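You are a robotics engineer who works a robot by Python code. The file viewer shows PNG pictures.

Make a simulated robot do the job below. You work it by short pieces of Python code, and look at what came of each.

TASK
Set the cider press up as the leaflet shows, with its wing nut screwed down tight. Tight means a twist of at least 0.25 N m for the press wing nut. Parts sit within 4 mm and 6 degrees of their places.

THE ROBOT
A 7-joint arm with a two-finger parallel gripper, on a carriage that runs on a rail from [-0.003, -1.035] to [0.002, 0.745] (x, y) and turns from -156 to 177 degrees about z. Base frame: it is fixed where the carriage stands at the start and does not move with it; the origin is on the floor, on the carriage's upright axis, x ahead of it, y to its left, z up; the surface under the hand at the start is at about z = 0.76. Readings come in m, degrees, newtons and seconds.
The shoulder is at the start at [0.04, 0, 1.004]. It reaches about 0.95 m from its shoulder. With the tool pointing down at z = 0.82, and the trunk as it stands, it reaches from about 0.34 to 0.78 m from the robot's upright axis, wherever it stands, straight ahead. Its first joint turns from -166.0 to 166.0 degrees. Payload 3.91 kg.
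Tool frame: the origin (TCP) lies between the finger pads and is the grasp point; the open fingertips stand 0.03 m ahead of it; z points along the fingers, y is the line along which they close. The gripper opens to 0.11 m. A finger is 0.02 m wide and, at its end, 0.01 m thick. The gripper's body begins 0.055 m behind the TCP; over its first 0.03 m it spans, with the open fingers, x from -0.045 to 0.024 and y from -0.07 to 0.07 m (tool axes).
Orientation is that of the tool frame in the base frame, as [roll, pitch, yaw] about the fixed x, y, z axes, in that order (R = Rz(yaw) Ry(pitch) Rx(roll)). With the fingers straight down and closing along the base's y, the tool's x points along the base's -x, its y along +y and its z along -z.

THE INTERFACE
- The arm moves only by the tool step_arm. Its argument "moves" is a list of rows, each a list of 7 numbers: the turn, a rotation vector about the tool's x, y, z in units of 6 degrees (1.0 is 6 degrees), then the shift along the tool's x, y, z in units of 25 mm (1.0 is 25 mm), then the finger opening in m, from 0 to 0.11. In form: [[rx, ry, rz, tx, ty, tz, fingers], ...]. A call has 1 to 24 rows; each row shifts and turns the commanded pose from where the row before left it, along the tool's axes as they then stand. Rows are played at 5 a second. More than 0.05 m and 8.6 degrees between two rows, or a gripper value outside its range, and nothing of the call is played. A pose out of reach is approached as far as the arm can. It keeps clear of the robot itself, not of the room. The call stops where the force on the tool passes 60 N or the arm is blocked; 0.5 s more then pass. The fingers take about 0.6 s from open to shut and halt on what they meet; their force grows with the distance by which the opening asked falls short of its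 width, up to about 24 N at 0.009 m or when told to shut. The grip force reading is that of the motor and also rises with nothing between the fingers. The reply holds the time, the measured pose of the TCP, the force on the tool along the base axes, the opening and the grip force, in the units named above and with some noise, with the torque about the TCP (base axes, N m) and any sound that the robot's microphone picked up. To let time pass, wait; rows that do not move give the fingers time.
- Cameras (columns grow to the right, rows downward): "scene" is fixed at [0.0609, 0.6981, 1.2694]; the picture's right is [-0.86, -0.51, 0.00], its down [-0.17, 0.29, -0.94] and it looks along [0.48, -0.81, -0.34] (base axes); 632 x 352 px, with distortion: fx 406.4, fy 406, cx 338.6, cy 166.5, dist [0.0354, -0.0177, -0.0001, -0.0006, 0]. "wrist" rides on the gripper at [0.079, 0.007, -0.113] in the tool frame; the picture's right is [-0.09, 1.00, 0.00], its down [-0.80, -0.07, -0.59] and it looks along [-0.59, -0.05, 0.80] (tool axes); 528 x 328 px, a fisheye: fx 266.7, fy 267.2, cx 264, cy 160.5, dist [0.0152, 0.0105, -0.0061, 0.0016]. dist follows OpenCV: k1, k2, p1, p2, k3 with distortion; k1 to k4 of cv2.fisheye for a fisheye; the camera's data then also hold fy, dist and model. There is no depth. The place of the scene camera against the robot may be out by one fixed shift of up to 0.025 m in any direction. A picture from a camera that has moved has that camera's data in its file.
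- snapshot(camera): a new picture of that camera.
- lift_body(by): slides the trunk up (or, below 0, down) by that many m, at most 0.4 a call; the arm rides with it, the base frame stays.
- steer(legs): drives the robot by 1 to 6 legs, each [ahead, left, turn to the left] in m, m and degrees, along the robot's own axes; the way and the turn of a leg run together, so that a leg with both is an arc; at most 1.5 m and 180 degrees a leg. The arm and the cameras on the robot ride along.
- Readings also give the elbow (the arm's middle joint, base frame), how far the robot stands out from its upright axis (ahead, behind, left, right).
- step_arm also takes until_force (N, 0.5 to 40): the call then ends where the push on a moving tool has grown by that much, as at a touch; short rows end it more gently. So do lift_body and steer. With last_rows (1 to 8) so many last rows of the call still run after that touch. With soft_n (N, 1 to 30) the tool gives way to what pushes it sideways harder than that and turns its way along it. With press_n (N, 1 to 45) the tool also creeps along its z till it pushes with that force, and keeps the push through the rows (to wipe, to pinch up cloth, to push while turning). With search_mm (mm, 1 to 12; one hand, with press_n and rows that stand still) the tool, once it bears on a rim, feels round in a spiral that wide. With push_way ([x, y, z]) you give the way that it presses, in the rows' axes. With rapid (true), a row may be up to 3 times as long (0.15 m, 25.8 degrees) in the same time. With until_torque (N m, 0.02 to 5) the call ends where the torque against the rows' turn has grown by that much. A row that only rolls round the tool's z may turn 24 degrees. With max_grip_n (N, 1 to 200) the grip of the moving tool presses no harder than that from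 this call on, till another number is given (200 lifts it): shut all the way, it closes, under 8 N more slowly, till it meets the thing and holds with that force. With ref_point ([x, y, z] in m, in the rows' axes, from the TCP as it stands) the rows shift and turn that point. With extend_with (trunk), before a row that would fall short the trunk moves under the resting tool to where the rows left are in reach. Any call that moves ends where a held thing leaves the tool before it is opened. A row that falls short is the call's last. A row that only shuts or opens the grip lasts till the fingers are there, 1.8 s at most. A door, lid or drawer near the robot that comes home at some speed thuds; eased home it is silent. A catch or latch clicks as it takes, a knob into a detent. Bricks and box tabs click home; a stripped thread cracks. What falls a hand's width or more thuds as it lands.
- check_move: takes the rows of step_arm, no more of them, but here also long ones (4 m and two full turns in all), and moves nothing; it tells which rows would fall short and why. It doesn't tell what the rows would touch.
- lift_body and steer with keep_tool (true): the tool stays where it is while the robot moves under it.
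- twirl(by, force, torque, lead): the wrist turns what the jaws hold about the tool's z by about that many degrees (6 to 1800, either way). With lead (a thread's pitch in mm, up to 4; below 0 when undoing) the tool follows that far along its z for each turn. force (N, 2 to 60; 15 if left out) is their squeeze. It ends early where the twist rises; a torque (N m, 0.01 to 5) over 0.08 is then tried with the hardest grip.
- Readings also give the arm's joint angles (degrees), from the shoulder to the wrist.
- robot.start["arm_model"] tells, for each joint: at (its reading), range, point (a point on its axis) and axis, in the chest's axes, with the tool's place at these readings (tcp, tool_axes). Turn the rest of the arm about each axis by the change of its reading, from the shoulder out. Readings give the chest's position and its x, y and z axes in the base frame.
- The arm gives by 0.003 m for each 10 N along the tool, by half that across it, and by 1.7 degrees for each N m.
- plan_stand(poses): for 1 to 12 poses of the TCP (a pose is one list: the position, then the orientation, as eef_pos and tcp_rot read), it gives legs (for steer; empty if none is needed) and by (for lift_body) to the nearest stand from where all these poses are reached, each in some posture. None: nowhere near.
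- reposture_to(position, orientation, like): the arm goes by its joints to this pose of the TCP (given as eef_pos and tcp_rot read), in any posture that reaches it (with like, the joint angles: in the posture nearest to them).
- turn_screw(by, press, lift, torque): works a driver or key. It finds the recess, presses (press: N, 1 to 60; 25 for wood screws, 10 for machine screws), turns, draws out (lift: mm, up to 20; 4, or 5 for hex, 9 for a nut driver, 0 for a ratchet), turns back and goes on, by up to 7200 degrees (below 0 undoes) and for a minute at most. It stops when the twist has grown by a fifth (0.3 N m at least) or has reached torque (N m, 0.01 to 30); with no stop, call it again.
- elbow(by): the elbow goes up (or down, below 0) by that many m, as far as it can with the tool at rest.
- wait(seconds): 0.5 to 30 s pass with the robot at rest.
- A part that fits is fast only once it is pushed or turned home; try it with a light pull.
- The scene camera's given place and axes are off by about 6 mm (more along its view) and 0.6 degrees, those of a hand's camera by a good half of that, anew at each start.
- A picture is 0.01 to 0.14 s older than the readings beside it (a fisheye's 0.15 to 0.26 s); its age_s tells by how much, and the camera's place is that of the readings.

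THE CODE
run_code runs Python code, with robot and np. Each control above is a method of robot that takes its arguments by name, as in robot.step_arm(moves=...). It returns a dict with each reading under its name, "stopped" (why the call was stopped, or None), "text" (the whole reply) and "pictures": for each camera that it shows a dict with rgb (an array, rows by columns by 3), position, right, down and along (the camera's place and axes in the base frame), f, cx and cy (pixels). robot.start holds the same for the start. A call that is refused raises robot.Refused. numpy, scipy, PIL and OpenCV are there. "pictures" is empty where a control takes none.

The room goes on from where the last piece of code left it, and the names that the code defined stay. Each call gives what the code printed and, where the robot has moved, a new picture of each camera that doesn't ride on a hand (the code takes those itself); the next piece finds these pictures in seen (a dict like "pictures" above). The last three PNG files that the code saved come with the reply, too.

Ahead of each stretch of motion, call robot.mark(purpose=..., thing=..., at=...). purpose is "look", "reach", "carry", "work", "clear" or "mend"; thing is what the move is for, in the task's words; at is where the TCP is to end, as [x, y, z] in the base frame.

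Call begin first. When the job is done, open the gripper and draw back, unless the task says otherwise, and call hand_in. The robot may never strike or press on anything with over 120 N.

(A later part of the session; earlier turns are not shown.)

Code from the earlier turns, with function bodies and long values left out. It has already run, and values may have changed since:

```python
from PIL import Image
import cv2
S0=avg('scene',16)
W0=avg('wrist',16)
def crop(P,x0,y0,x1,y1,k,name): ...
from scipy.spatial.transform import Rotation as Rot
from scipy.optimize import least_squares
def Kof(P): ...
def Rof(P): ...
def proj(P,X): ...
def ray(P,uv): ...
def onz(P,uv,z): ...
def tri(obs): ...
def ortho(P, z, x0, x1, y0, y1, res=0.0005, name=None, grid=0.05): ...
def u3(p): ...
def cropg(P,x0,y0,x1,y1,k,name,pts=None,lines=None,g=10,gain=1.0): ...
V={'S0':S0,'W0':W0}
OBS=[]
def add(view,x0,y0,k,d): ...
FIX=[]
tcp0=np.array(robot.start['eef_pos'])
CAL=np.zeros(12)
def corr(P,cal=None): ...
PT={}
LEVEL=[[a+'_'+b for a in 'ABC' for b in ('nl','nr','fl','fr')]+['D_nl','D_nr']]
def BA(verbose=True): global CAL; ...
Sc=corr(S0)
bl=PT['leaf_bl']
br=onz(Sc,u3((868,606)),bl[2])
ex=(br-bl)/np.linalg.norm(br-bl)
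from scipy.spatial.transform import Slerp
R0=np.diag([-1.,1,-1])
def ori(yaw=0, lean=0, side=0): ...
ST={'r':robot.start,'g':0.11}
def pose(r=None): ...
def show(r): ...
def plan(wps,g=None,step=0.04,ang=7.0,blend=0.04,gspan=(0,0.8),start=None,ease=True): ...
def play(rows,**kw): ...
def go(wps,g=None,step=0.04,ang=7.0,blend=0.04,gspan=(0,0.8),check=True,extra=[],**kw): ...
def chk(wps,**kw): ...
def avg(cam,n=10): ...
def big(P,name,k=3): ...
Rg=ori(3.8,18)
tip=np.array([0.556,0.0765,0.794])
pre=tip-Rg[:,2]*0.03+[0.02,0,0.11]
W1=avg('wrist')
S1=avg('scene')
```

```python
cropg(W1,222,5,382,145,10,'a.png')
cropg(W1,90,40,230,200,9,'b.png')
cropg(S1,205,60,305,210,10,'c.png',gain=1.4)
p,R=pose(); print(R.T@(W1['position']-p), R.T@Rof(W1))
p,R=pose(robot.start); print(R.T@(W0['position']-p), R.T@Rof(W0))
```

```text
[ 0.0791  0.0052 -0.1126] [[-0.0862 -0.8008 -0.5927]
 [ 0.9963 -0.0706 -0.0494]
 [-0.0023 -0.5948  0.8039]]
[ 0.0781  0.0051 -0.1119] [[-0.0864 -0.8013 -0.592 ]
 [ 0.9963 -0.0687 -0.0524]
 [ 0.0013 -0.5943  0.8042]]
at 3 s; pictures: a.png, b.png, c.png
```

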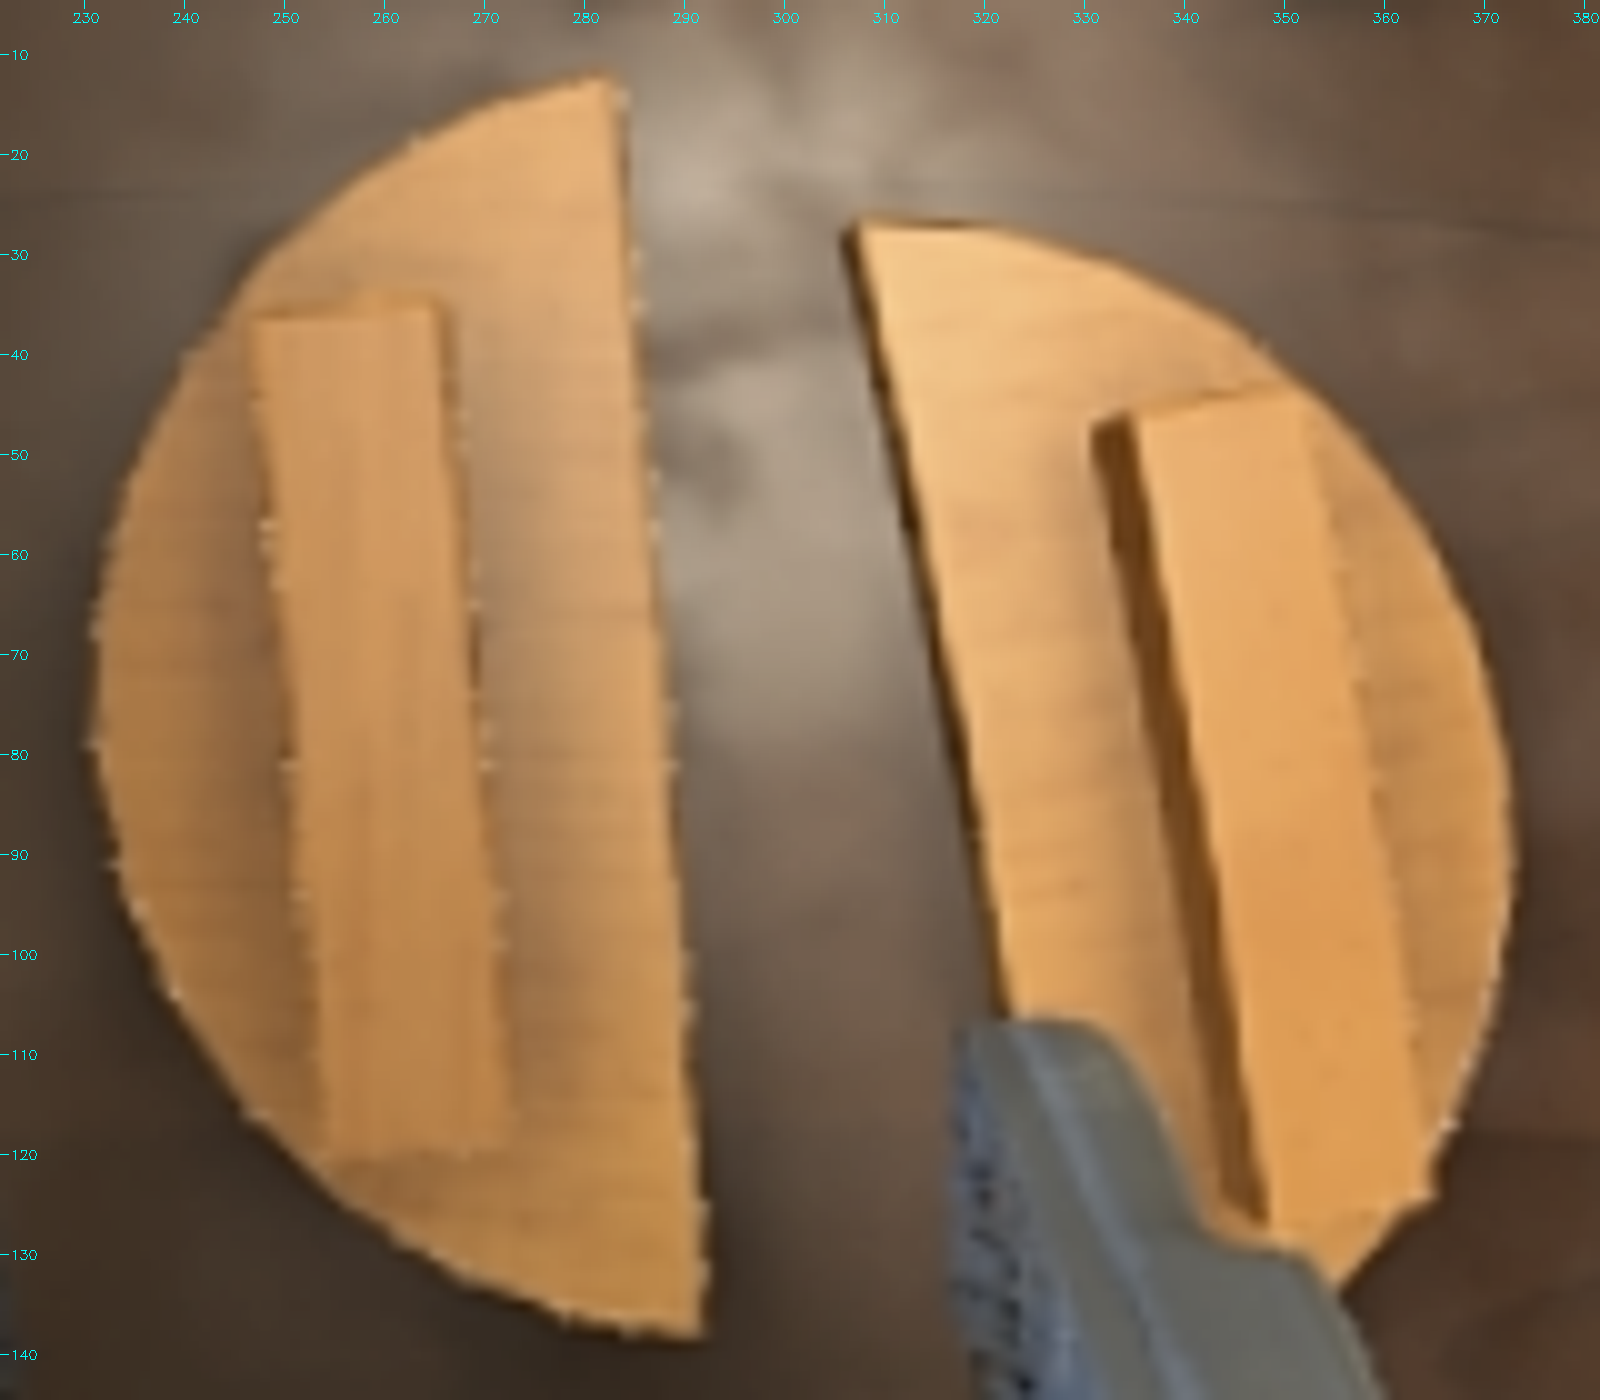

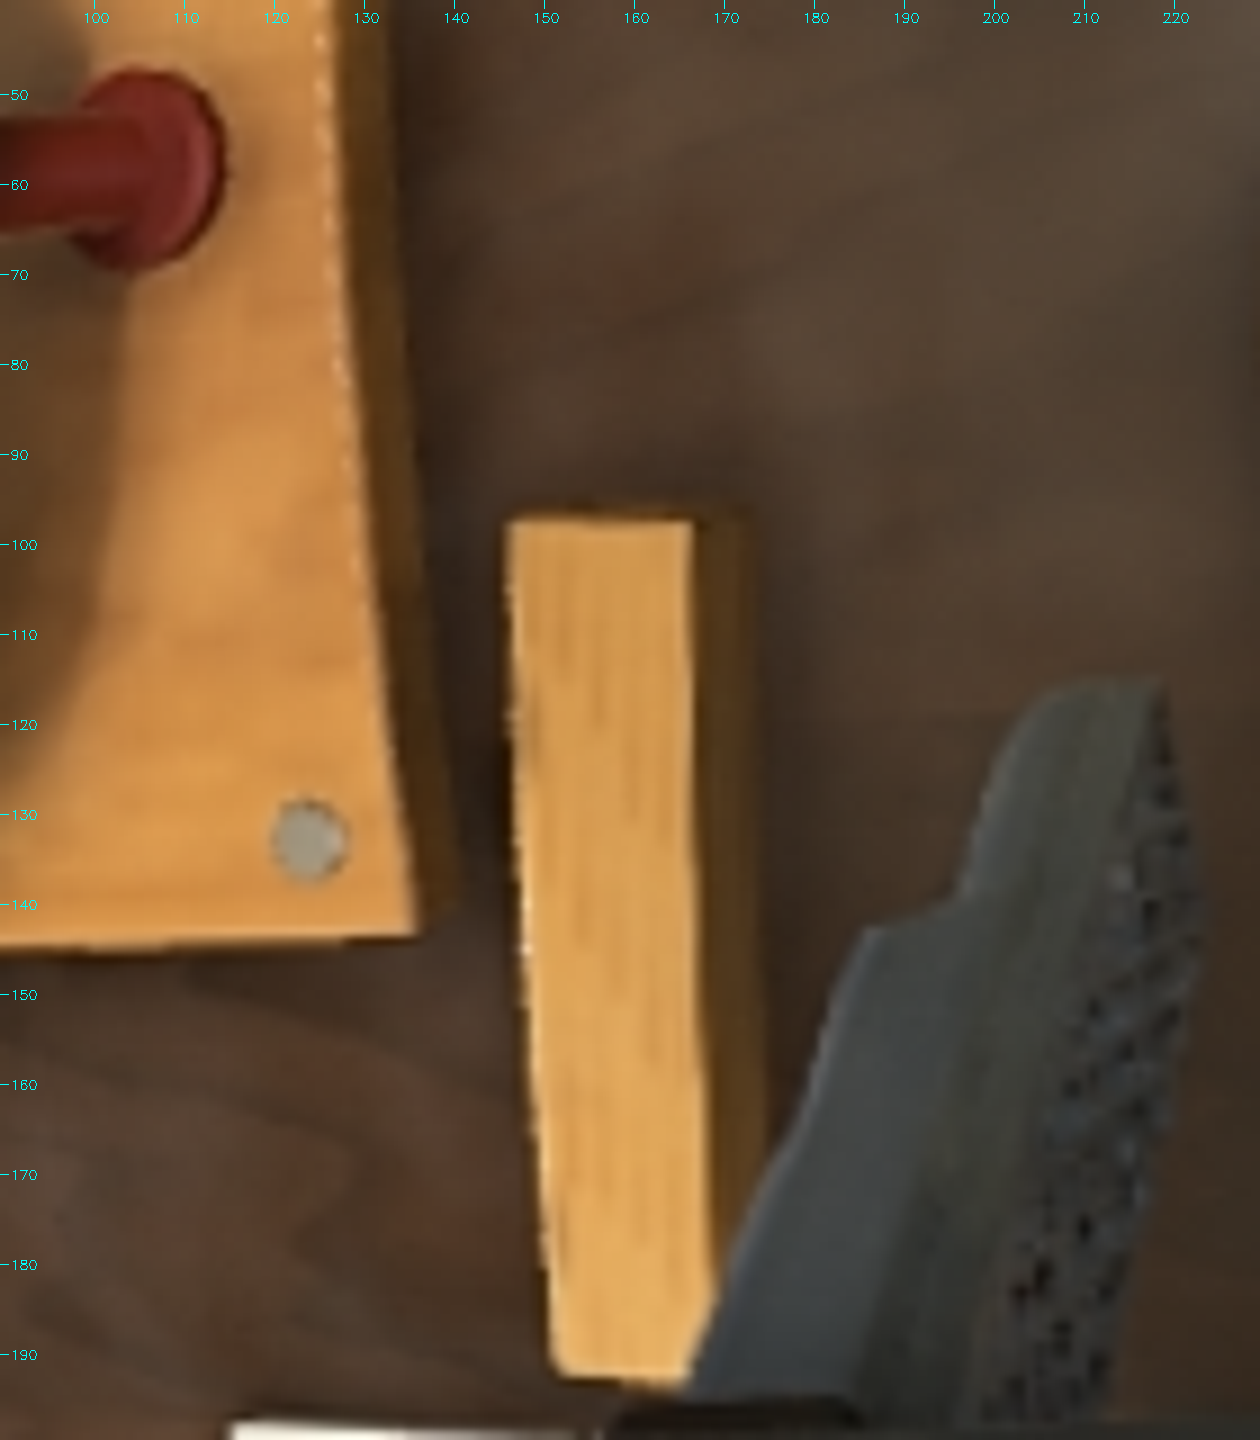

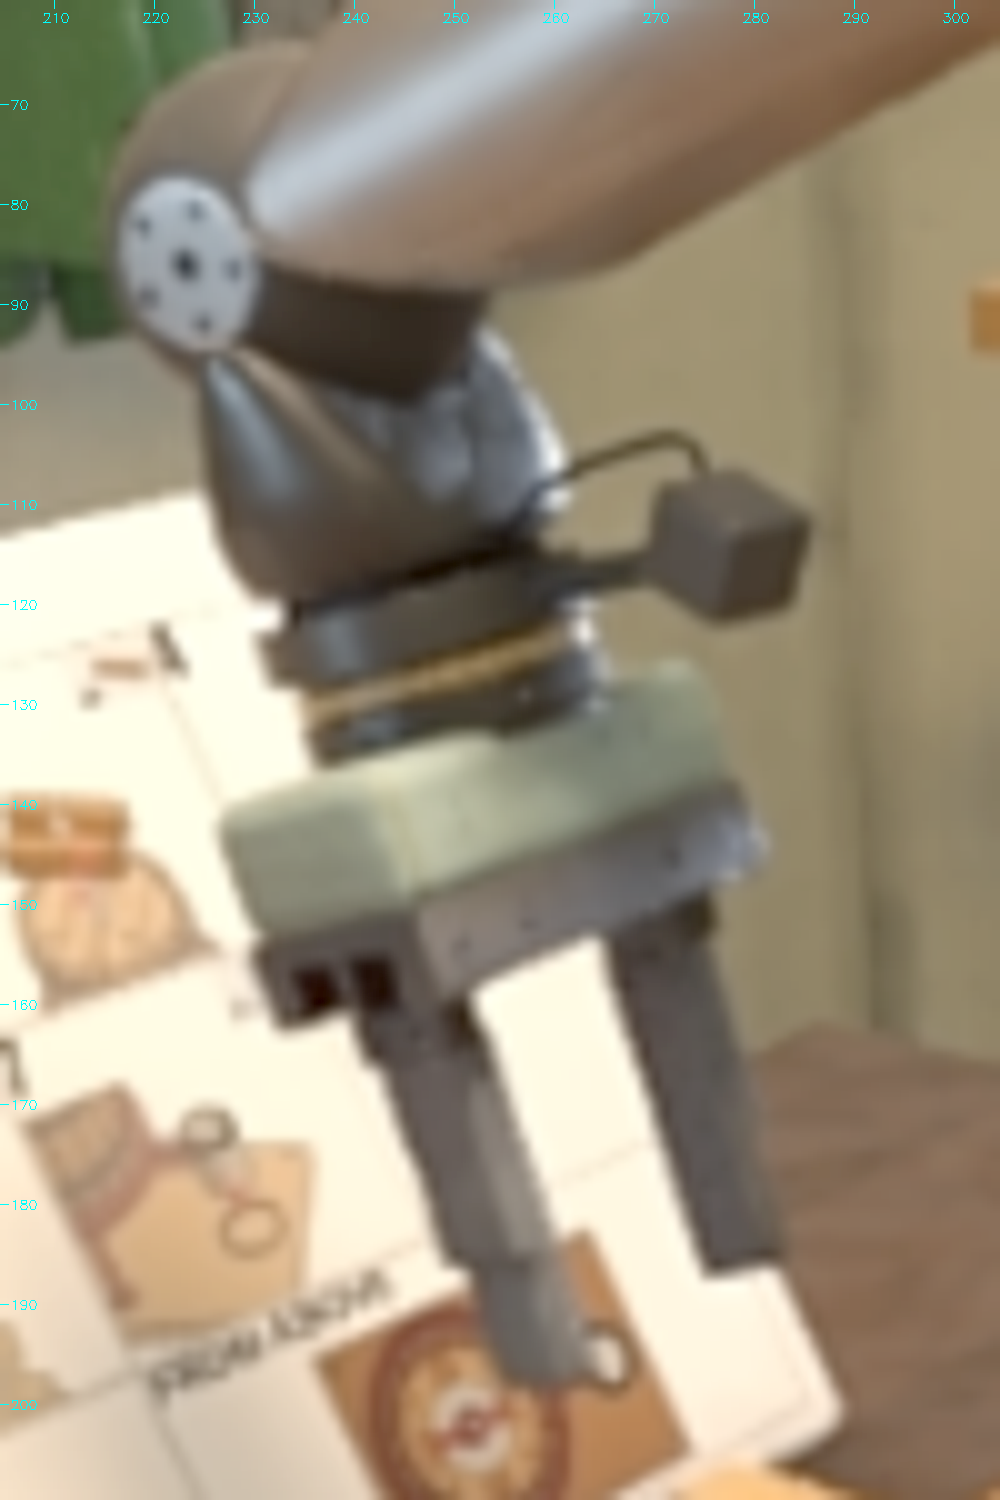

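```python
add('W1',222,5,10,{'P1_n':(618,72),'P1_f':(707,1338),'P2_n':(859,224),'P1b_nl':(436,303),'P1b_nr':(250,320),'P1b_fl':(512,1143),'P1b_fr':(326,1161),'P2b_nl':(1300,388),'P2b_nr':(1130,416),'P2b_fl':(1438,1196),'P2b_fr':(1272,1229),'P2bb_nr':(1090,428)})
add('W1',90,40,9,{'D_nl':(694,520),'D_nr':(508,518),'D_fr':(553,1372),'screw3':(309,841),'board_fl':(417,934)})
add('S0',220,195,10,{'screw3':(885,158),'board_fl':(812,168),'P1b_fl':(459,421),'P1b_fr':(512,380),'P2b_fl':(110,626),'P2b_fr':(165,578),'P1bb_nl':(800,590),'P1bb_fl':(462,492),'P2bb_nl':(505,791),'P2bb_fl':(116,703)})
add('W0',160,5,11,{'P1b_fr':(606,1322),'P2bb_nr':(938,938),'P1bb_nl':(620,927),'P2bb_nl':(1024,912)})
for Wk,nm,w,a,b in ((W1,'W1',0.0595,(317.6,107.0),(218.0,114.8)),(W0,'W0',0.11,u3((1075,318)),u3((541,362)))):
    p,R=pose() if nm=='W1' else pose(robot.start)
    for s,uv in ((1,a),(-1,b)):
        X=p+R@[0.009,s*w/2,0.03]; print(nm,proj(Wk,X),uv); FIX.append((nm,X,np.array(uv),np.array([1.2,3])))
p,R=pose()
for s,uv in ((1,(260.0,197.3)),(-1,(279.2,186.3))):
    X=p+R@[0,s*0.034,0.03]; print(proj(corr(S1),X),uv); FIX.append(('S0',X,np.array(uv),1.0))
LEVEL[0].append('D_fr')
LEVEL+= [['P1_n','P1_f','P2_n','P2bb_nr','P1bb_nl','P2bb_nl'],[a+'_'+b for a in ('P1b','P2b') for b in ('nl','nr','fl','fr')],['screw1','screw2','screw3'],['board_nl','board_fl']]
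BA()
```

```text
W1 [314.8036 109.331 ] (317.6, 107.0)
W1 [215.8311 117.0328] (218.0, 114.8)
W0 [356.7967 106.65  ] [358.     105.6667]
W0 [177.2156 120.2776] [180.     120.3333]
[258.8661 200.547 ] (260.0, 197.3)
[278.2682 189.1112] (279.2, 186.3)
scene [0.0191 0.0161 0.0052] [-0.4207 -0.1153 -0.5836] wrist [-0.0019  0.0005 -0.0031] [-0.3121  0.0908  0.0582] cost 23.042075299524434 233
sd [0.0027 0.0027 0.0026] [0.0005 0.0009 0.0011] [0.1164 0.0717 0.235 ]
A_fl [0.4263 0.0431 0.7829] sd [1.3 1.4 1.6] {'S0': 0.1, 'W0': 0.1}
A_fr [0.4308 0.0164 0.7828] sd [1.3 1.5 1.6] {'S0': 0.2, 'W0': 0.1}
A_nl [0.3075 0.0238 0.7828] sd [1.3 1.7 1.6] {'S0': 0.2, 'W0': 0.3}
A_nr [ 0.3121 -0.0029  0.7829] sd [1.3 1.7 1.6] {'S0': 0.2, 'W0': 0.2}
B_fl [0.4542 0.1011 0.7828] sd [1.3 1.3 1.6] {'S0': 0.1, 'W0': 0.1}
B_fr [0.4583 0.0744 0.7829] sd [1.3 1.3 1.6] {'S0': 0.0, 'W0': 0.0}
B_nl [0.3354 0.0862 0.7828] sd [1.2 1.5 1.6] {'S0': 0.1, 'W0': 0.1}
B_nr [0.3393 0.0595 0.7829] sd [1.2 1.5 1.6] {'S0': 0.3, 'W0': 0.3}
C_fl [0.451  0.1951 0.7829] sd [1.4 1.2 1.6] {'S0': 0.2, 'W0': 0.2}
C_fr [0.4597 0.1705 0.7829] sd [1.4 1.2 1.6] {'S0': 0.1, 'W0': 0.1}
C_nl [0.3369 0.1571 0.7829] sd [1.3 1.4 1.6] {'S0': 0.1, 'W0': 0.1}
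C_nr [0.3458 0.1324 0.7829] sd [1.2 1.4 1.6] {'S0': 0.1, 'W0': 0.1}
D_nl [ 0.5666 -0.037   0.7828] sd [1.  0.9 1.6] {'S0': 0.5, 'W0': 0.1, 'W1': 0.1}
D_nr [ 0.5648 -0.0634  0.7829] sd [1.  1.1 1.6] {'S0': 0.2, 'W0': 0.9, 'W1': 0.3}
P1_f [0.6198 0.1035 0.7706] sd [1.  0.7 1.5] {'S0': 0.4, 'W0': 0.5, 'W1': 0.1}
P1_n [0.4762 0.0939 0.7706] sd [1.  0.8 1.5] {'S0': 0.6, 'W0': 0.4, 'W1': 0.4}
P1b_fl [0.5935 0.0809 0.7906] sd [0.9 0.7 1.4] {'W1': 0.2, 'S0': 0.4}
P1b_fr [0.5951 0.0609 0.7906] sd [0.9 0.7 1.4] {'W1': 0.2, 'S0': 0.4, 'W0': 0.9}
P1b_nl [0.5054 0.0743 0.7905] sd [0.9 0.7 1.4] {'S0': 0.3, 'W0': 0.4, 'W1': 0.2}
P1b_nr [0.5067 0.0553 0.7906] sd [0.9 0.7 1.4] {'S0': 0.3, 'W0': 0.4, 'W1': 0.1}
P1bb_nl [0.5062 0.074  0.7707] sd [1.3 1.3 1.5] {'S0': 0.6, 'W0': 0.3}
P2_n [0.4935 0.1198 0.7707] sd [1.  0.8 1.5] {'S0': 0.2, 'W0': 0.7, 'W1': 0.2}
P2b_fl [0.5986 0.1829 0.7907] sd [1.1 0.9 1.4] {'W1': 0.2, 'S0': 0.5}
P2b_fr [0.6025 0.1637 0.7907] sd [1.1 0.8 1.4] {'W1': 0.1, 'S0': 0.4}
P2b_nl [0.5119 0.164  0.7906] sd [1.  0.8 1.4] {'S0': 0.2, 'W0': 0.2, 'W1': 0.1}
P2b_nr [0.5162 0.1455 0.7906] sd [1.  0.8 1.4] {'S0': 0.2, 'W0': 0.1, 'W1': 0.1}
P2bb_nl [0.5128 0.1637 0.7707] sd [1.4 1.2 1.5] {'S0': 0.5, 'W0': 0.3}
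P2bb_nr [0.5158 0.1455 0.7707] sd [1.1 0.9 1.5] {'W1': 0.2, 'W0': 0.4}
board_fl [ 0.6212 -0.089   0.7743] sd [1.3 1.6 2.4] {'W1': 0.1, 'S0': 0.3}
board_nl [ 0.4018 -0.089   0.7742] sd [1.6 2.2 2.4] {'S0': 0.4, 'W0': 0.3}
cup [ 0.3388 -0.348   0.8203] sd [2.3 4.8 3.7] {'W0': 0.1, 'S0': 0.1}
leaf_bl [0.7029 0.2731 0.7682] sd [2.5 1.5 2.6] {'S0': 0.2, 'W0': 0.3}
nut [ 0.3535 -0.2134  0.7801] sd [1.9 3.4 3.2] {'W0': 0.3, 'S0': 0.2}
screw1 [ 0.4171 -0.1039  0.7764] sd [1.6 2.2 2.4] {'S0': 0.1, 'W0': 0.1}
screw2 [ 0.4175 -0.4094  0.7764] sd [2.5 3.7 2.4] {'W0': 0.2, 'S0': 0.3}
screw3 [ 0.6069 -0.103   0.7764] sd [1.3 1.7 2.4] {'W1': 0.1, 'S0': 0.2}
sp_top [ 0.5124 -0.2074  1.0915] sd [2.9 4.2 2.4] {'W0': 0.3, 'S0': 0.4}
washer [ 0.3597 -0.0678  0.7802] sd [1.5 2.3 2.7] {'S0': 0.1, 'W0': 0.2}
at 3 s; pictures: none, as the robot has not moved
```

```python
def uk(p,x0,y0,k): return (np.array(p,float)+0.5)/k-0.5+[x0,y0]
def circ(X):
    X=np.array(X)[:,:2]; A=np.c_[2*X,np.ones(len(X))]; s=np.linalg.lstsq(A,(X**2).sum(1),rcond=None)[0]; r=np.sqrt(s[2]+s[0]**2+s[1]**2); return s[:2],r,np.round((np.linalg.norm(X-s[:2],axis=1)-r)*1000,1)
print(circ(onz(corr(W1),uk([(618,72),(420,140),(260,262),(130,490),(92,740),(135,920),(245,1110),(400,1240),(560,1315),(707,1338)],222,5,10),0.7706)))
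print(circ(onz(corr(W1),uk([(859,224),(1000,232),(1150,280),(1260,348),(1400,500),(1480,660),(1518,850),(1500,1000),(1455,1125),(1340,1283)],222,5,10),0.7706)))
def still(g,n=1): return [[0,0,0,0,0,0,g]]*n
b1=np.mean([PT['P1b_'+k] for k in ('nl','nr','fl','fr')],0)
Rg=ori(3.9,18); ax=np.array([np.cos(np.radians(3.9)),np.sin(np.radians(3.9)),0])
tip=b1+0.014*ax; tip[2]=0.7775
G1=tip-Rg[:,2]*0.03
robot.mark(purpose='reach',thing='first half of the pressing plate',at=list(G1))
go([(G1+[0.004,0,0.035],Rg),(G1,Rg)],g=0.04,step=0.028)
W2=avg('wrist'); V['W2']=W2; big(W2,'w.png')
S2=avg('scene'); cropg(S2,220,170,340,290,8,'a.png',gain=1.3)
```

```text
(array([0.5476, 0.1076]), np.float64(0.07231855253481259), array([-0.1,  0.1,  0.3, -0.4,  0.2, -0.1,  0.1, -0.2,  0.2, -0. ]))
(array([0.5653, 0.1256]), np.float64(0.07193863426460786), array([ 0. ,  0.2,  0.2, -0.1, -0.6, -0.4,  0.5,  0.4,  0.3, -0.5]))
{'stopped': None, 'time': 4.8, 'eef_pos': [0.5753, 0.067, 0.8243], 'tcp_rot': [-177.8, -17.4, -177.0], 'contact_force': [-3.7, -0.3, 50.1], 'moment': [-1.2, 0.04, -0.09], 'gripper_width': 0.0395, 'grasp_force': 1.3, 'joint angles': [-10.0, 48.4, -3.8, 83.2, 2.2, 66.1, 2.5]}
   ["joints allow a turn about the tool's z of: [210.0, -210.0]"]
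  rows 6 err mm [ 1.9 -2.5 18.3] deg [-2.06 -0.72 -0.23]
at 5 s; pictures: scene, w.png, a.png
```

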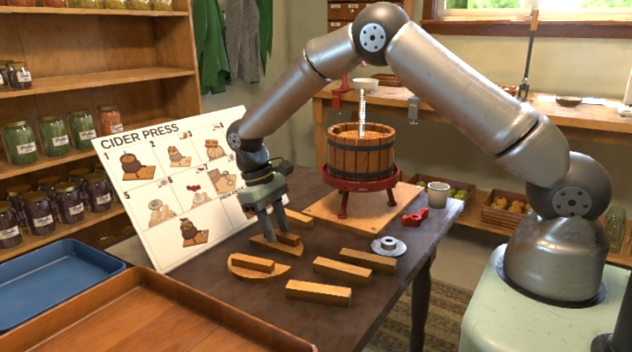

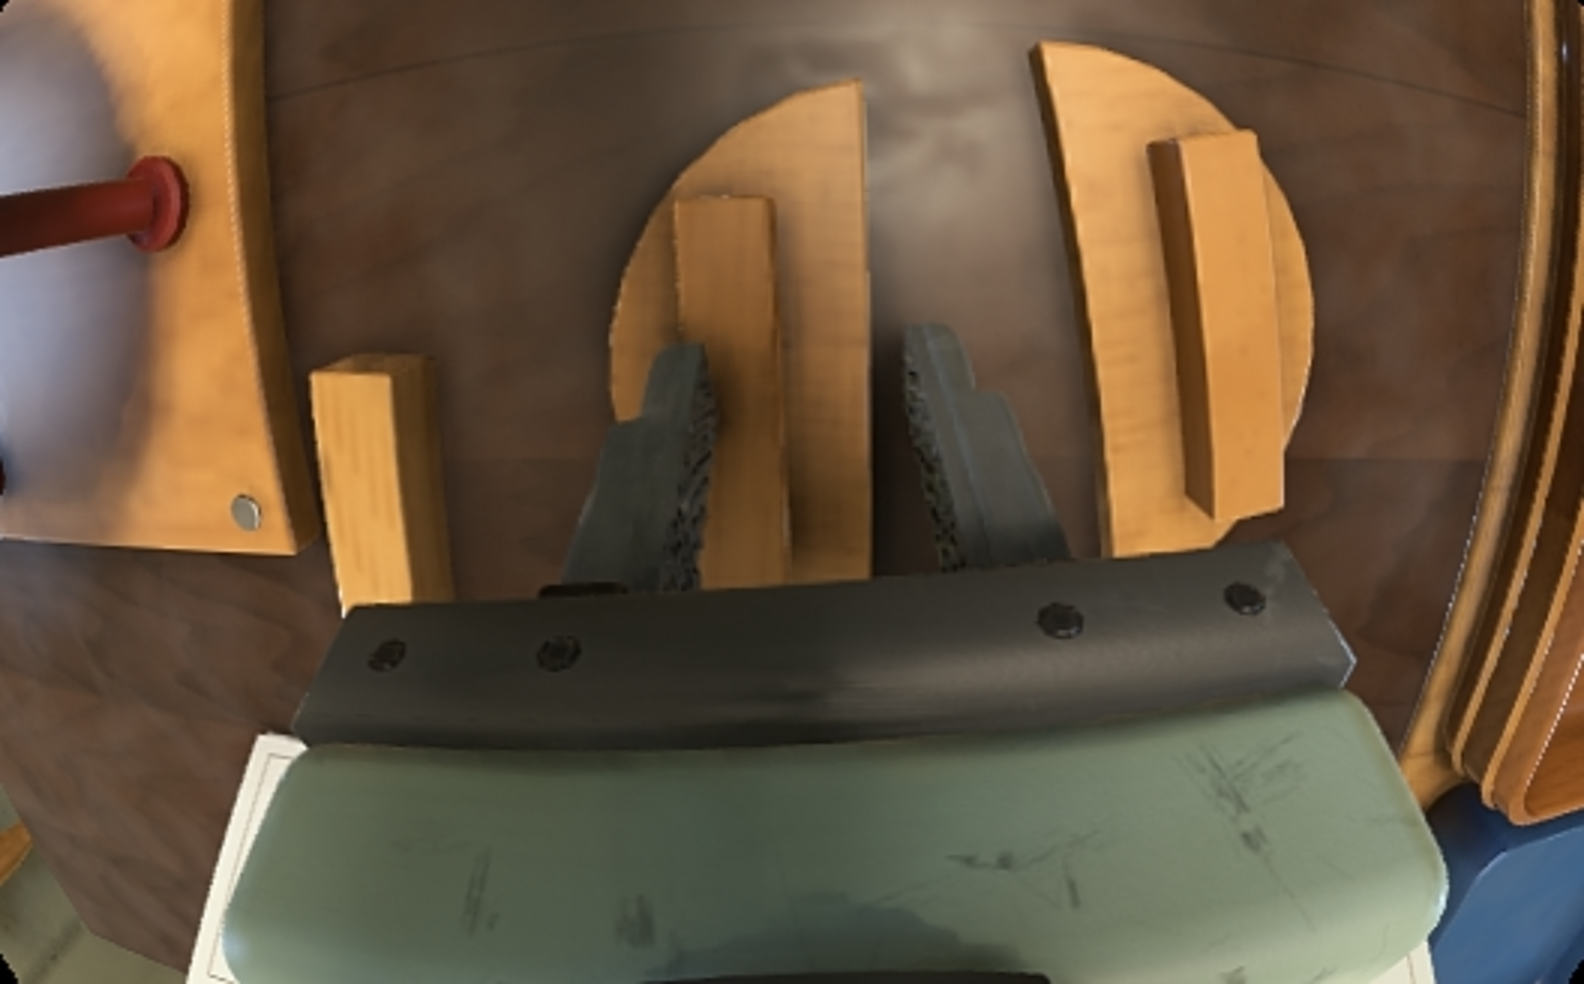

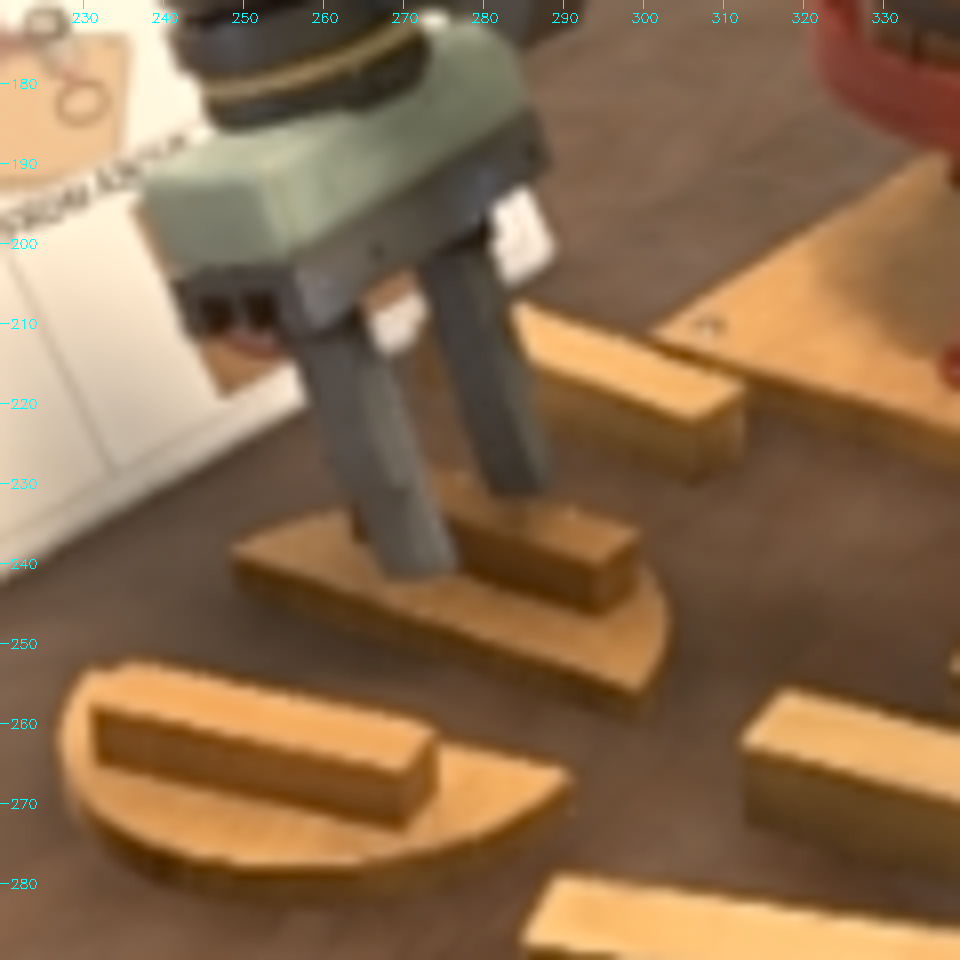

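```python
p,R=pose()
robot.mark(purpose='mend',thing='first half of the pressing plate',at=list(p+[0.004,-0.003,0.026]))
play(plan([(p+[0.004,-0.003,0.026],R)],step=0.02))
W3=avg('wrist'); V['W3']=W3; big(W3,'w.png')
S3=avg('scene'); cropg(S3,220,190,340,290,10,'a.png',gain=1.3)
cropg(W3,190,0,330,200,7,'b.png')
```

```text
{'stopped': None, 'time': 5.7, 'eef_pos': [0.5763, 0.0638, 0.8312], 'tcp_rot': [-180.0, -18.0, -176.3], 'contact_force': [-0.5, -0.3, 0.6], 'moment': [0.0, 0.01, 0.01], 'gripper_width': 0.0388, 'grasp_force': 0.0, 'joint angles': [-8.4, 47.6, -3.0, 83.1, 3.1, 67.3, 0.7]}
   ["joints allow a turn about the tool's z of: [210.0, -210.0]"]
at 6 s; pictures: scene, w.png, a.png, b.png
```

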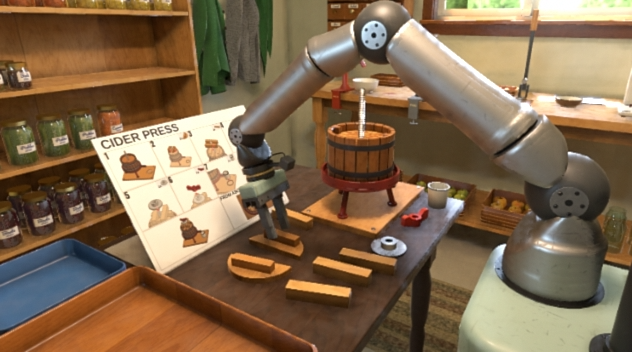

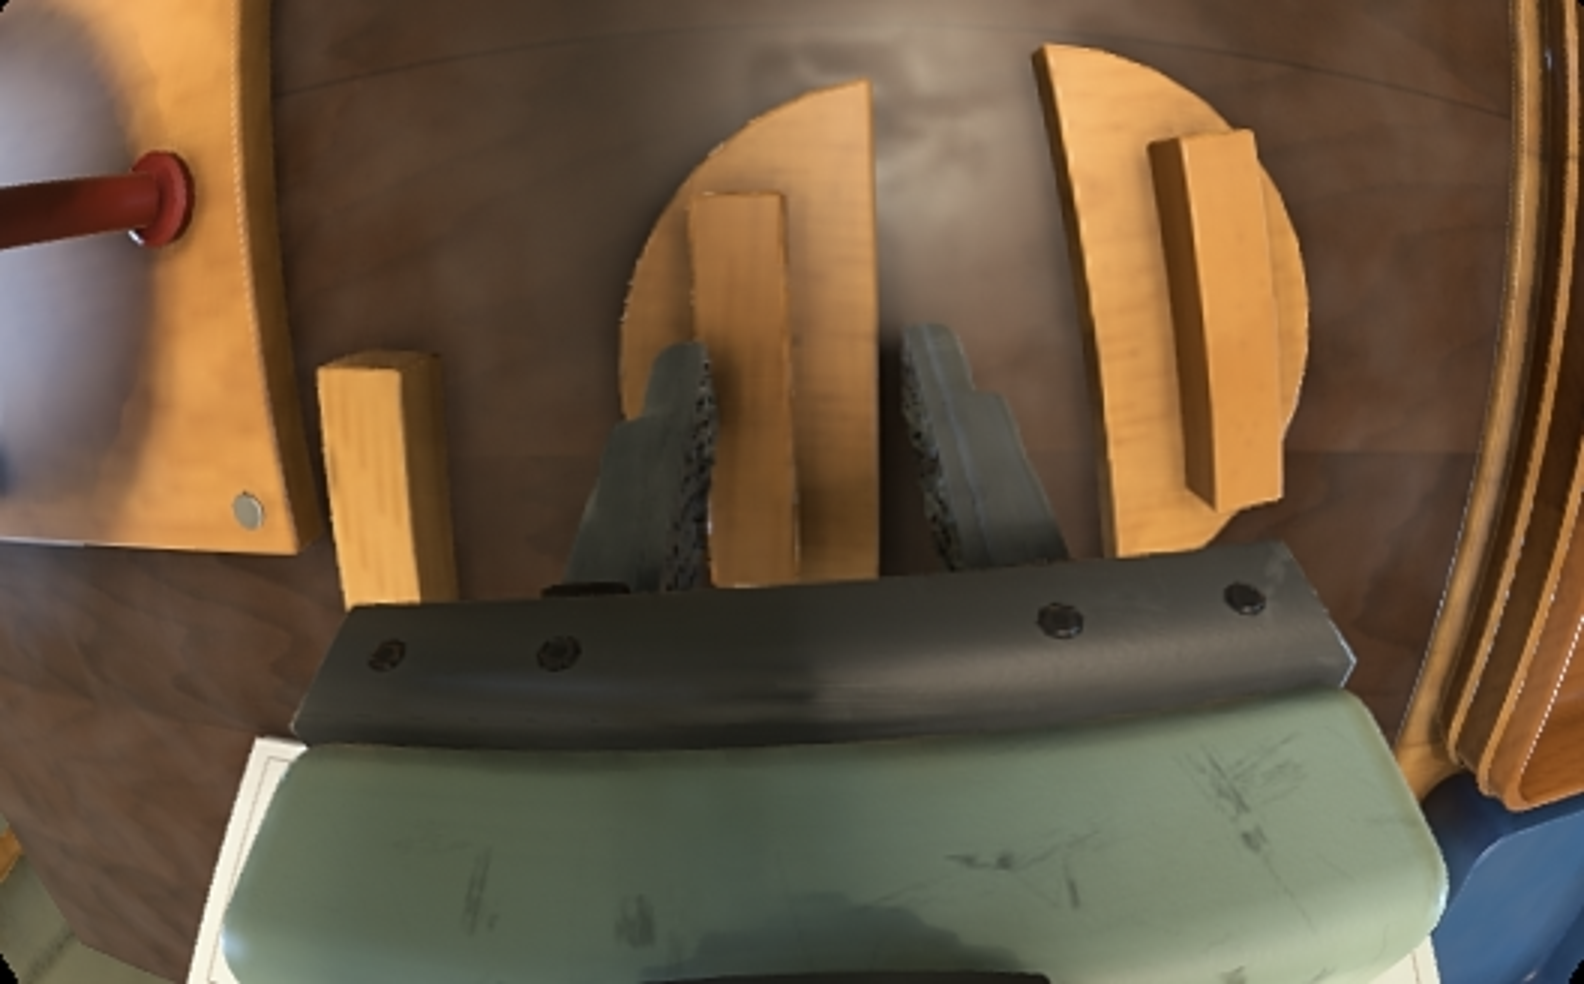

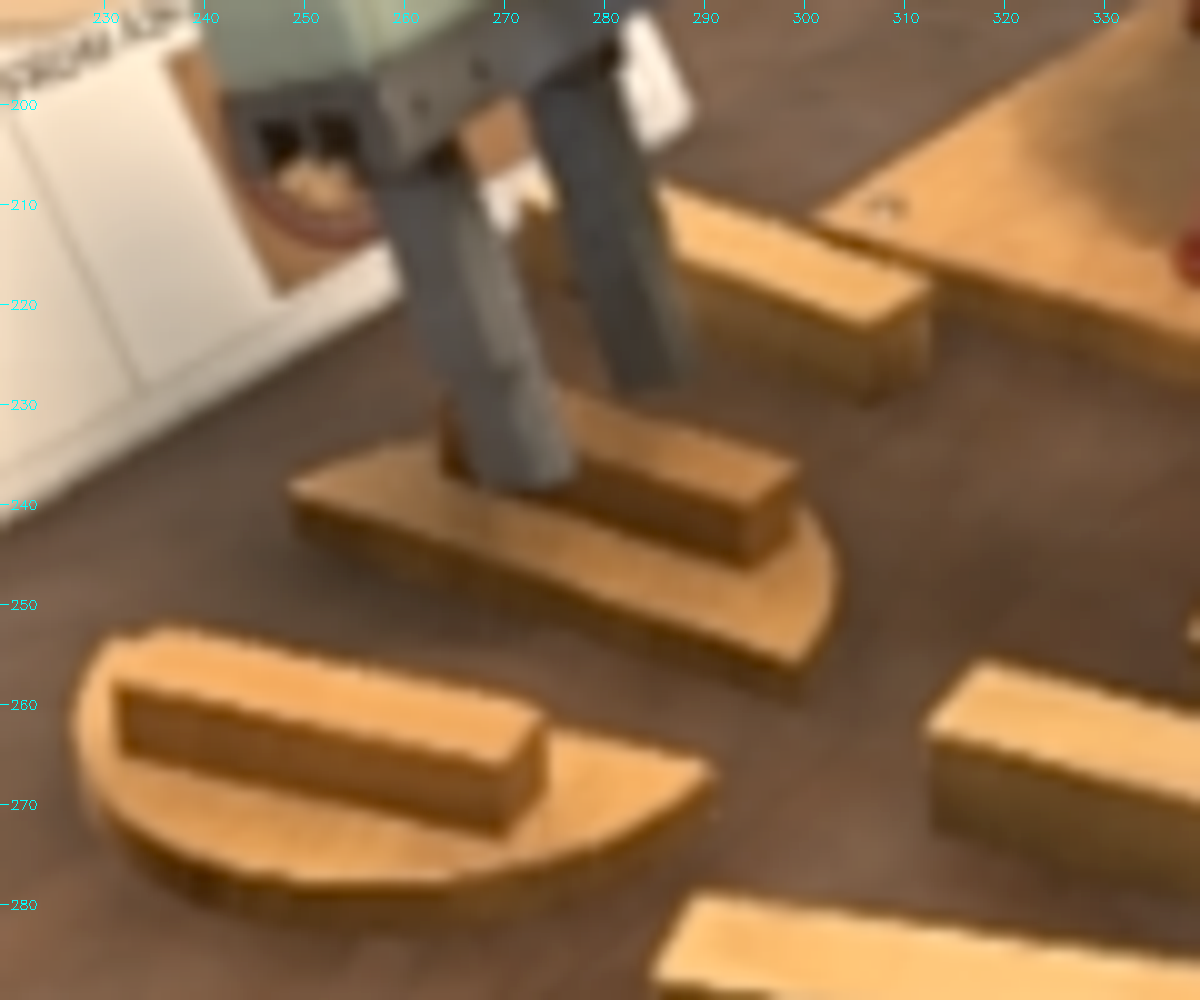

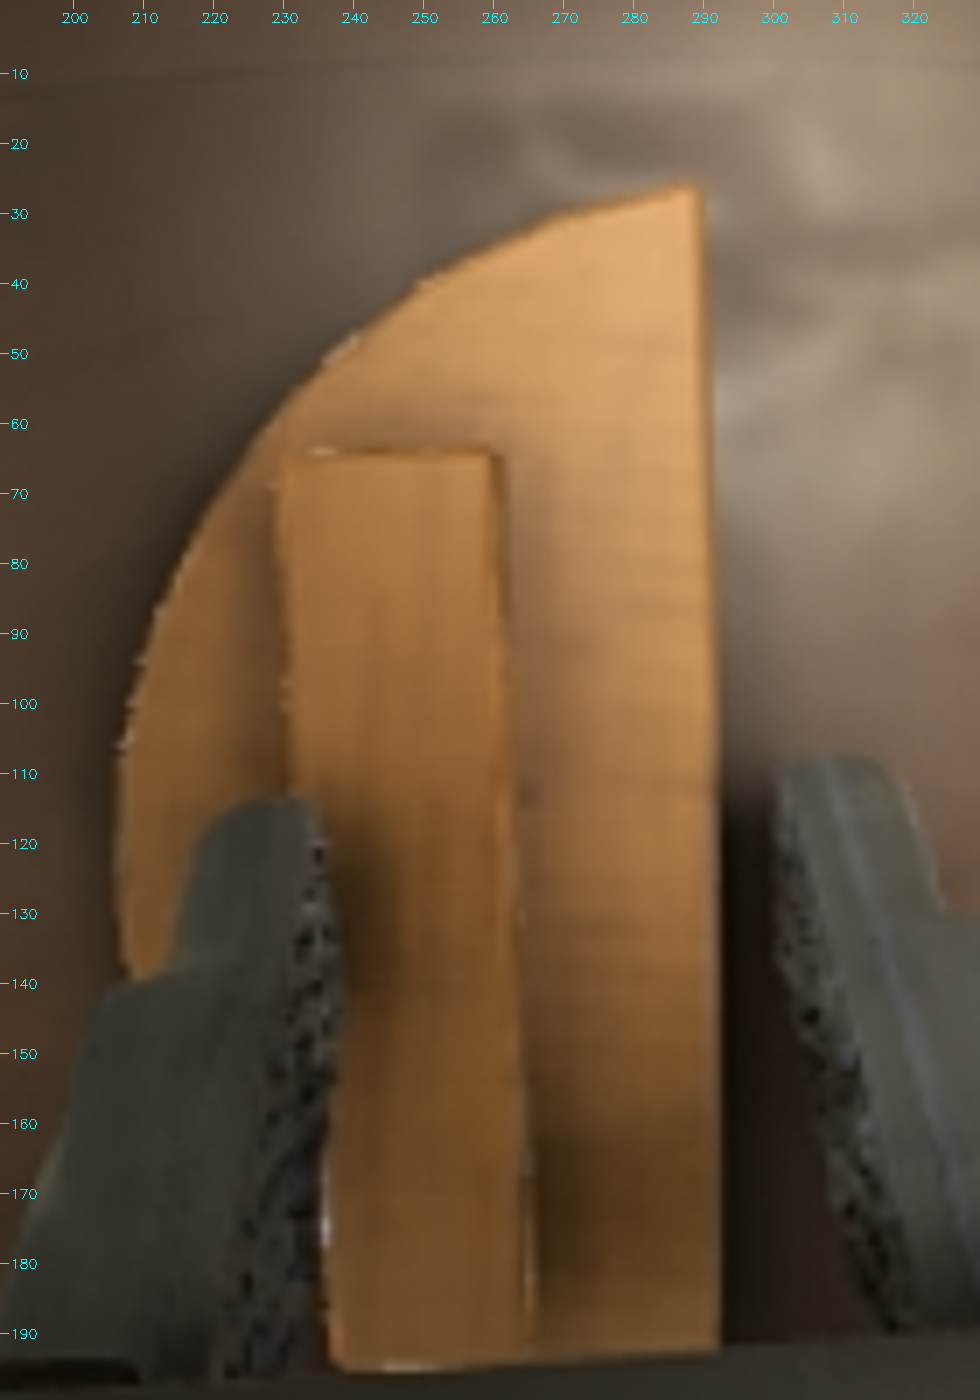

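```python
add('W3',190,0,7,{'Q_n':(700,184),'Qb_nl':(495,455),'Qb_nr':(276,454),'Qb_fr':(333,1370)})
add('S0',220,190,10,{'Q_n':(801,667),'Qb_nl':(748,508),'Qb_nr':(800,463)})
add('W3',0,0,3,{'P2_n':(1043,44),'P2b_nl':(1253,128),'P2b_nr':(1180,139),'P2b_fl':(1283,496),'P2b_fr':(1217,512),'P2bb_nr':(1148,144),'D_nl':(401,370),'D_nr':(317,367),'screw3':(247,510),'board_fl':(297,555),'leaf_br':(254,738)})
add('S0',220,195,10,{'leaf_br':(695,70)})
LEVEL[1].append('Q_n'); LEVEL[2]+=['Qb_nl','Qb_nr']
PAIRS=[(pose(robot.start),W0),(W1['tool'],W1),(W2['tool'],W2),(W3['tool'],W3)]
def camtool():
    t=np.array([R.T@(W['position']-p) for (p,R),W in PAIRS]); r=Rot.from_matrix([R.T@Rof(W) for (p,R),W in PAIRS])
    return t.mean(0),r.mean().as_matrix(),t
def toolof(W):
    t,Rc,_=camtool(); R=Rof(W)@Rc.T; return W['position']-R@t,R
print(camtool()[2])
BA()
Wc=corr(W3)
e=onz(Wc,uk([(700,184),(712,500),(719,800),(721,1100),(721,1345)],190,0,7),PT['Q_n'][2]); print(e,np.degrees(np.arctan(np.polyfit(e[:,0],e[:,1],1)[0])))
e=onz(Wc,uk([(495,455),(276,454),(333,1370),(533,1358)],190,0,7),PT['Qb_nl'][2]); print(e,e.mean(0))
```

```text
[[ 0.0781  0.0051 -0.1119]
 [ 0.0791  0.0052 -0.1126]
 [ 0.0778  0.0061 -0.1134]
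 [ 0.0784  0.005  -0.1128]]
scene [0.0214 0.0158 0.0135] [-0.2397 -0.3615 -0.8758] wrist [-0.0011 -0.0006 -0.0001] [-0.3834 -0.0384 -0.389 ] cost 65.26082537772086 272
sd [0.0028 0.0026 0.0022] [0.0004 0.0008 0.001 ] [0.0825 0.0687 0.2461]
A_fl [0.4269 0.0427 0.7881] sd [1.2 1.3 1.2] {'S0': 0.1, 'W0': 0.1}
A_fr [0.4316 0.0163 0.7881] sd [1.3 1.4 1.2] {'S0': 0.2, 'W0': 0.2}
A_nl [0.3096 0.0229 0.7881] sd [1.2 1.6 1.2] {'S0': 0.2, 'W0': 0.3}
A_nr [ 0.3143 -0.0035  0.7881] sd [1.2 1.7 1.2] {'S0': 0.3, 'W0': 0.2}
B_fl [0.454  0.1003 0.788 ] sd [1.2 1.2 1.2] {'S0': 0.2, 'W0': 0.1}
B_fr [0.4583 0.0739 0.7881] sd [1.2 1.2 1.2] {'S0': 0.1, 'W0': 0.0}
B_nl [0.3368 0.0849 0.7881] sd [1.1 1.4 1.2] {'S0': 0.1, 'W0': 0.1}
B_nr [0.3408 0.0585 0.7881] sd [1.2 1.5 1.2] {'S0': 0.4, 'W0': 0.3}
C_fl [0.4501 0.1933 0.7881] sd [1.3 1.1 1.2] {'S0': 0.1, 'W0': 0.1}
C_fr [0.4589 0.169  0.7881] sd [1.3 1.1 1.2] {'S0': 0.1, 'W0': 0.1}
C_nl [0.3379 0.1551 0.7881] sd [1.2 1.4 1.2] {'S0': 0.1, 'W0': 0.1}
C_nr [0.3468 0.1307 0.7881] sd [1.1 1.4 1.2] {'S0': 0.1, 'W0': 0.1}
D_nl [ 0.5668 -0.0358  0.788 ] sd [0.9 0.8 1.2] {'S0': 0.6, 'W0': 0.2, 'W1': 1.3, 'W3': 0.6}
D_nr [ 0.5649 -0.0614  0.7881] sd [1.  0.9 1.2] {'S0': 0.1, 'W0': 1.1, 'W1': 1.4, 'W3': 0.4}
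P1_f [0.6182 0.1028 0.7745] sd [1.  0.7 1.2] {'S0': 0.2, 'W0': 0.6, 'W1': 0.2}
P1_n [0.4776 0.0924 0.7744] sd [1.1 0.8 1.1] {'S0': 0.8, 'W0': 0.9, 'W1': 0.8}
P1b_fl [0.5925 0.0806 0.7946] sd [0.9 0.6 1.1] {'W1': 0.2, 'S0': 0.4}
P1b_fr [0.5941 0.0611 0.7947] sd [0.9 0.7 1.1] {'W1': 0.3, 'S0': 0.5, 'W0': 1.0}
P1b_nl [0.5064 0.0735 0.7945] sd [0.9 0.7 1.1] {'S0': 0.5, 'W0': 0.9, 'W1': 0.5}
P1b_nr [0.5078 0.0549 0.7946] sd [0.9 0.7 1.1] {'S0': 0.8, 'W0': 0.8, 'W1': 0.4}
P1bb_nl [0.5063 0.0729 0.7746] sd [1.3 1.3 1.2] {'S0': 0.9, 'W0': 0.5}
P2_n [0.4935 0.1178 0.7745] sd [0.9 0.6 1.1] {'S0': 0.4, 'W0': 0.6, 'W1': 1.3, 'W3': 0.5}
P2b_fl [0.5971 0.1805 0.7947] sd [1.  0.7 1. ] {'W1': 0.8, 'S0': 0.6, 'W3': 0.3}
P2b_fr [0.6011 0.1618 0.7947] sd [1.  0.6 1. ] {'W1': 0.6, 'S0': 0.4, 'W3': 0.3}
P2b_nl [0.5111 0.1619 0.7946] sd [1.  0.7 1. ] {'S0': 0.3, 'W0': 0.4, 'W1': 1.7, 'W3': 0.7}
P2b_nr [0.5158 0.1435 0.7946] sd [0.9 0.6 1. ] {'S0': 0.3, 'W0': 0.3, 'W1': 1.1, 'W3': 0.5}
P2bb_nl [0.5122 0.1619 0.7746] sd [1.4 1.2 1.2] {'S0': 0.7, 'W0': 0.4}
P2bb_nr [0.5155 0.1439 0.7746] sd [0.9 0.7 1.2] {'W1': 0.9, 'W0': 0.3, 'W3': 0.7}
Q_n [0.5034 0.077  0.7745] sd [0.9 0.6 1.1] {'W3': 0.1, 'S0': 0.5}
Qb_nl [0.5312 0.0576 0.7946] sd [0.8 0.5 1.1] {'W3': 0.1, 'S0': 0.4}
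Qb_nr [0.5306 0.0381 0.7947] sd [0.8 0.5 1.1] {'W3': 0.1, 'S0': 0.5}
board_fl [ 0.6201 -0.0855  0.7814] sd [1.3 1.6 2. ] {'W1': 1.4, 'S0': 0.3, 'W3': 0.7}
board_nl [ 0.403  -0.0873  0.7813] sd [1.6 2.  2. ] {'S0': 0.5, 'W0': 0.4}
cup [ 0.3425 -0.3442  0.827 ] sd [2.4 4.6 3.4] {'W0': 0.0, 'S0': 0.0}
leaf_bl [0.6994 0.2713 0.7719] sd [2.5 1.4 2.3] {'S0': 0.2, 'W0': 0.3}
leaf_br [ 0.7094 -0.1524  0.761 ] sd [4.9 6.1 5.4] {'W3': 0.0, 'S0': 0.1}
nut [ 0.3563 -0.2112  0.7866] sd [1.9 3.3 3. ] {'W0': 0.3, 'S0': 0.3}
screw1 [ 0.4183 -0.1019  0.7834] sd [1.6 2.1 2. ] {'S0': 0.3, 'W0': 0.2}
screw2 [ 0.4209 -0.4056  0.7834] sd [2.6 3.4 2.1] {'W0': 0.3, 'S0': 0.4}
screw3 [ 0.6058 -0.0993  0.7834] sd [1.3 1.8 2. ] {'W1': 1.3, 'S0': 0.4, 'W3': 0.9}
sp_top [ 0.5135 -0.2031  1.0942] sd [3.  4.  2.2] {'W0': 0.2, 'S0': 0.2}
washer [ 0.3616 -0.0672  0.7861] sd [1.5 2.2 2.4] {'S0': 0.2, 'W0': 0.2}
[[0.5034 0.077  0.7745]
 [0.5352 0.078  0.7745]
 [0.5656 0.0789 0.7745]
 [0.5976 0.0796 0.7745]
 [0.6263 0.0804 0.7745]] 1.5465865248363375
[[0.5312 0.0576 0.7946]
 [0.5305 0.0381 0.7946]
 [0.6195 0.0398 0.7946]
 [0.618  0.06   0.7946]] [0.5748 0.0488 0.7946]
at 6 s; pictures: none, as the robot has not moved
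```

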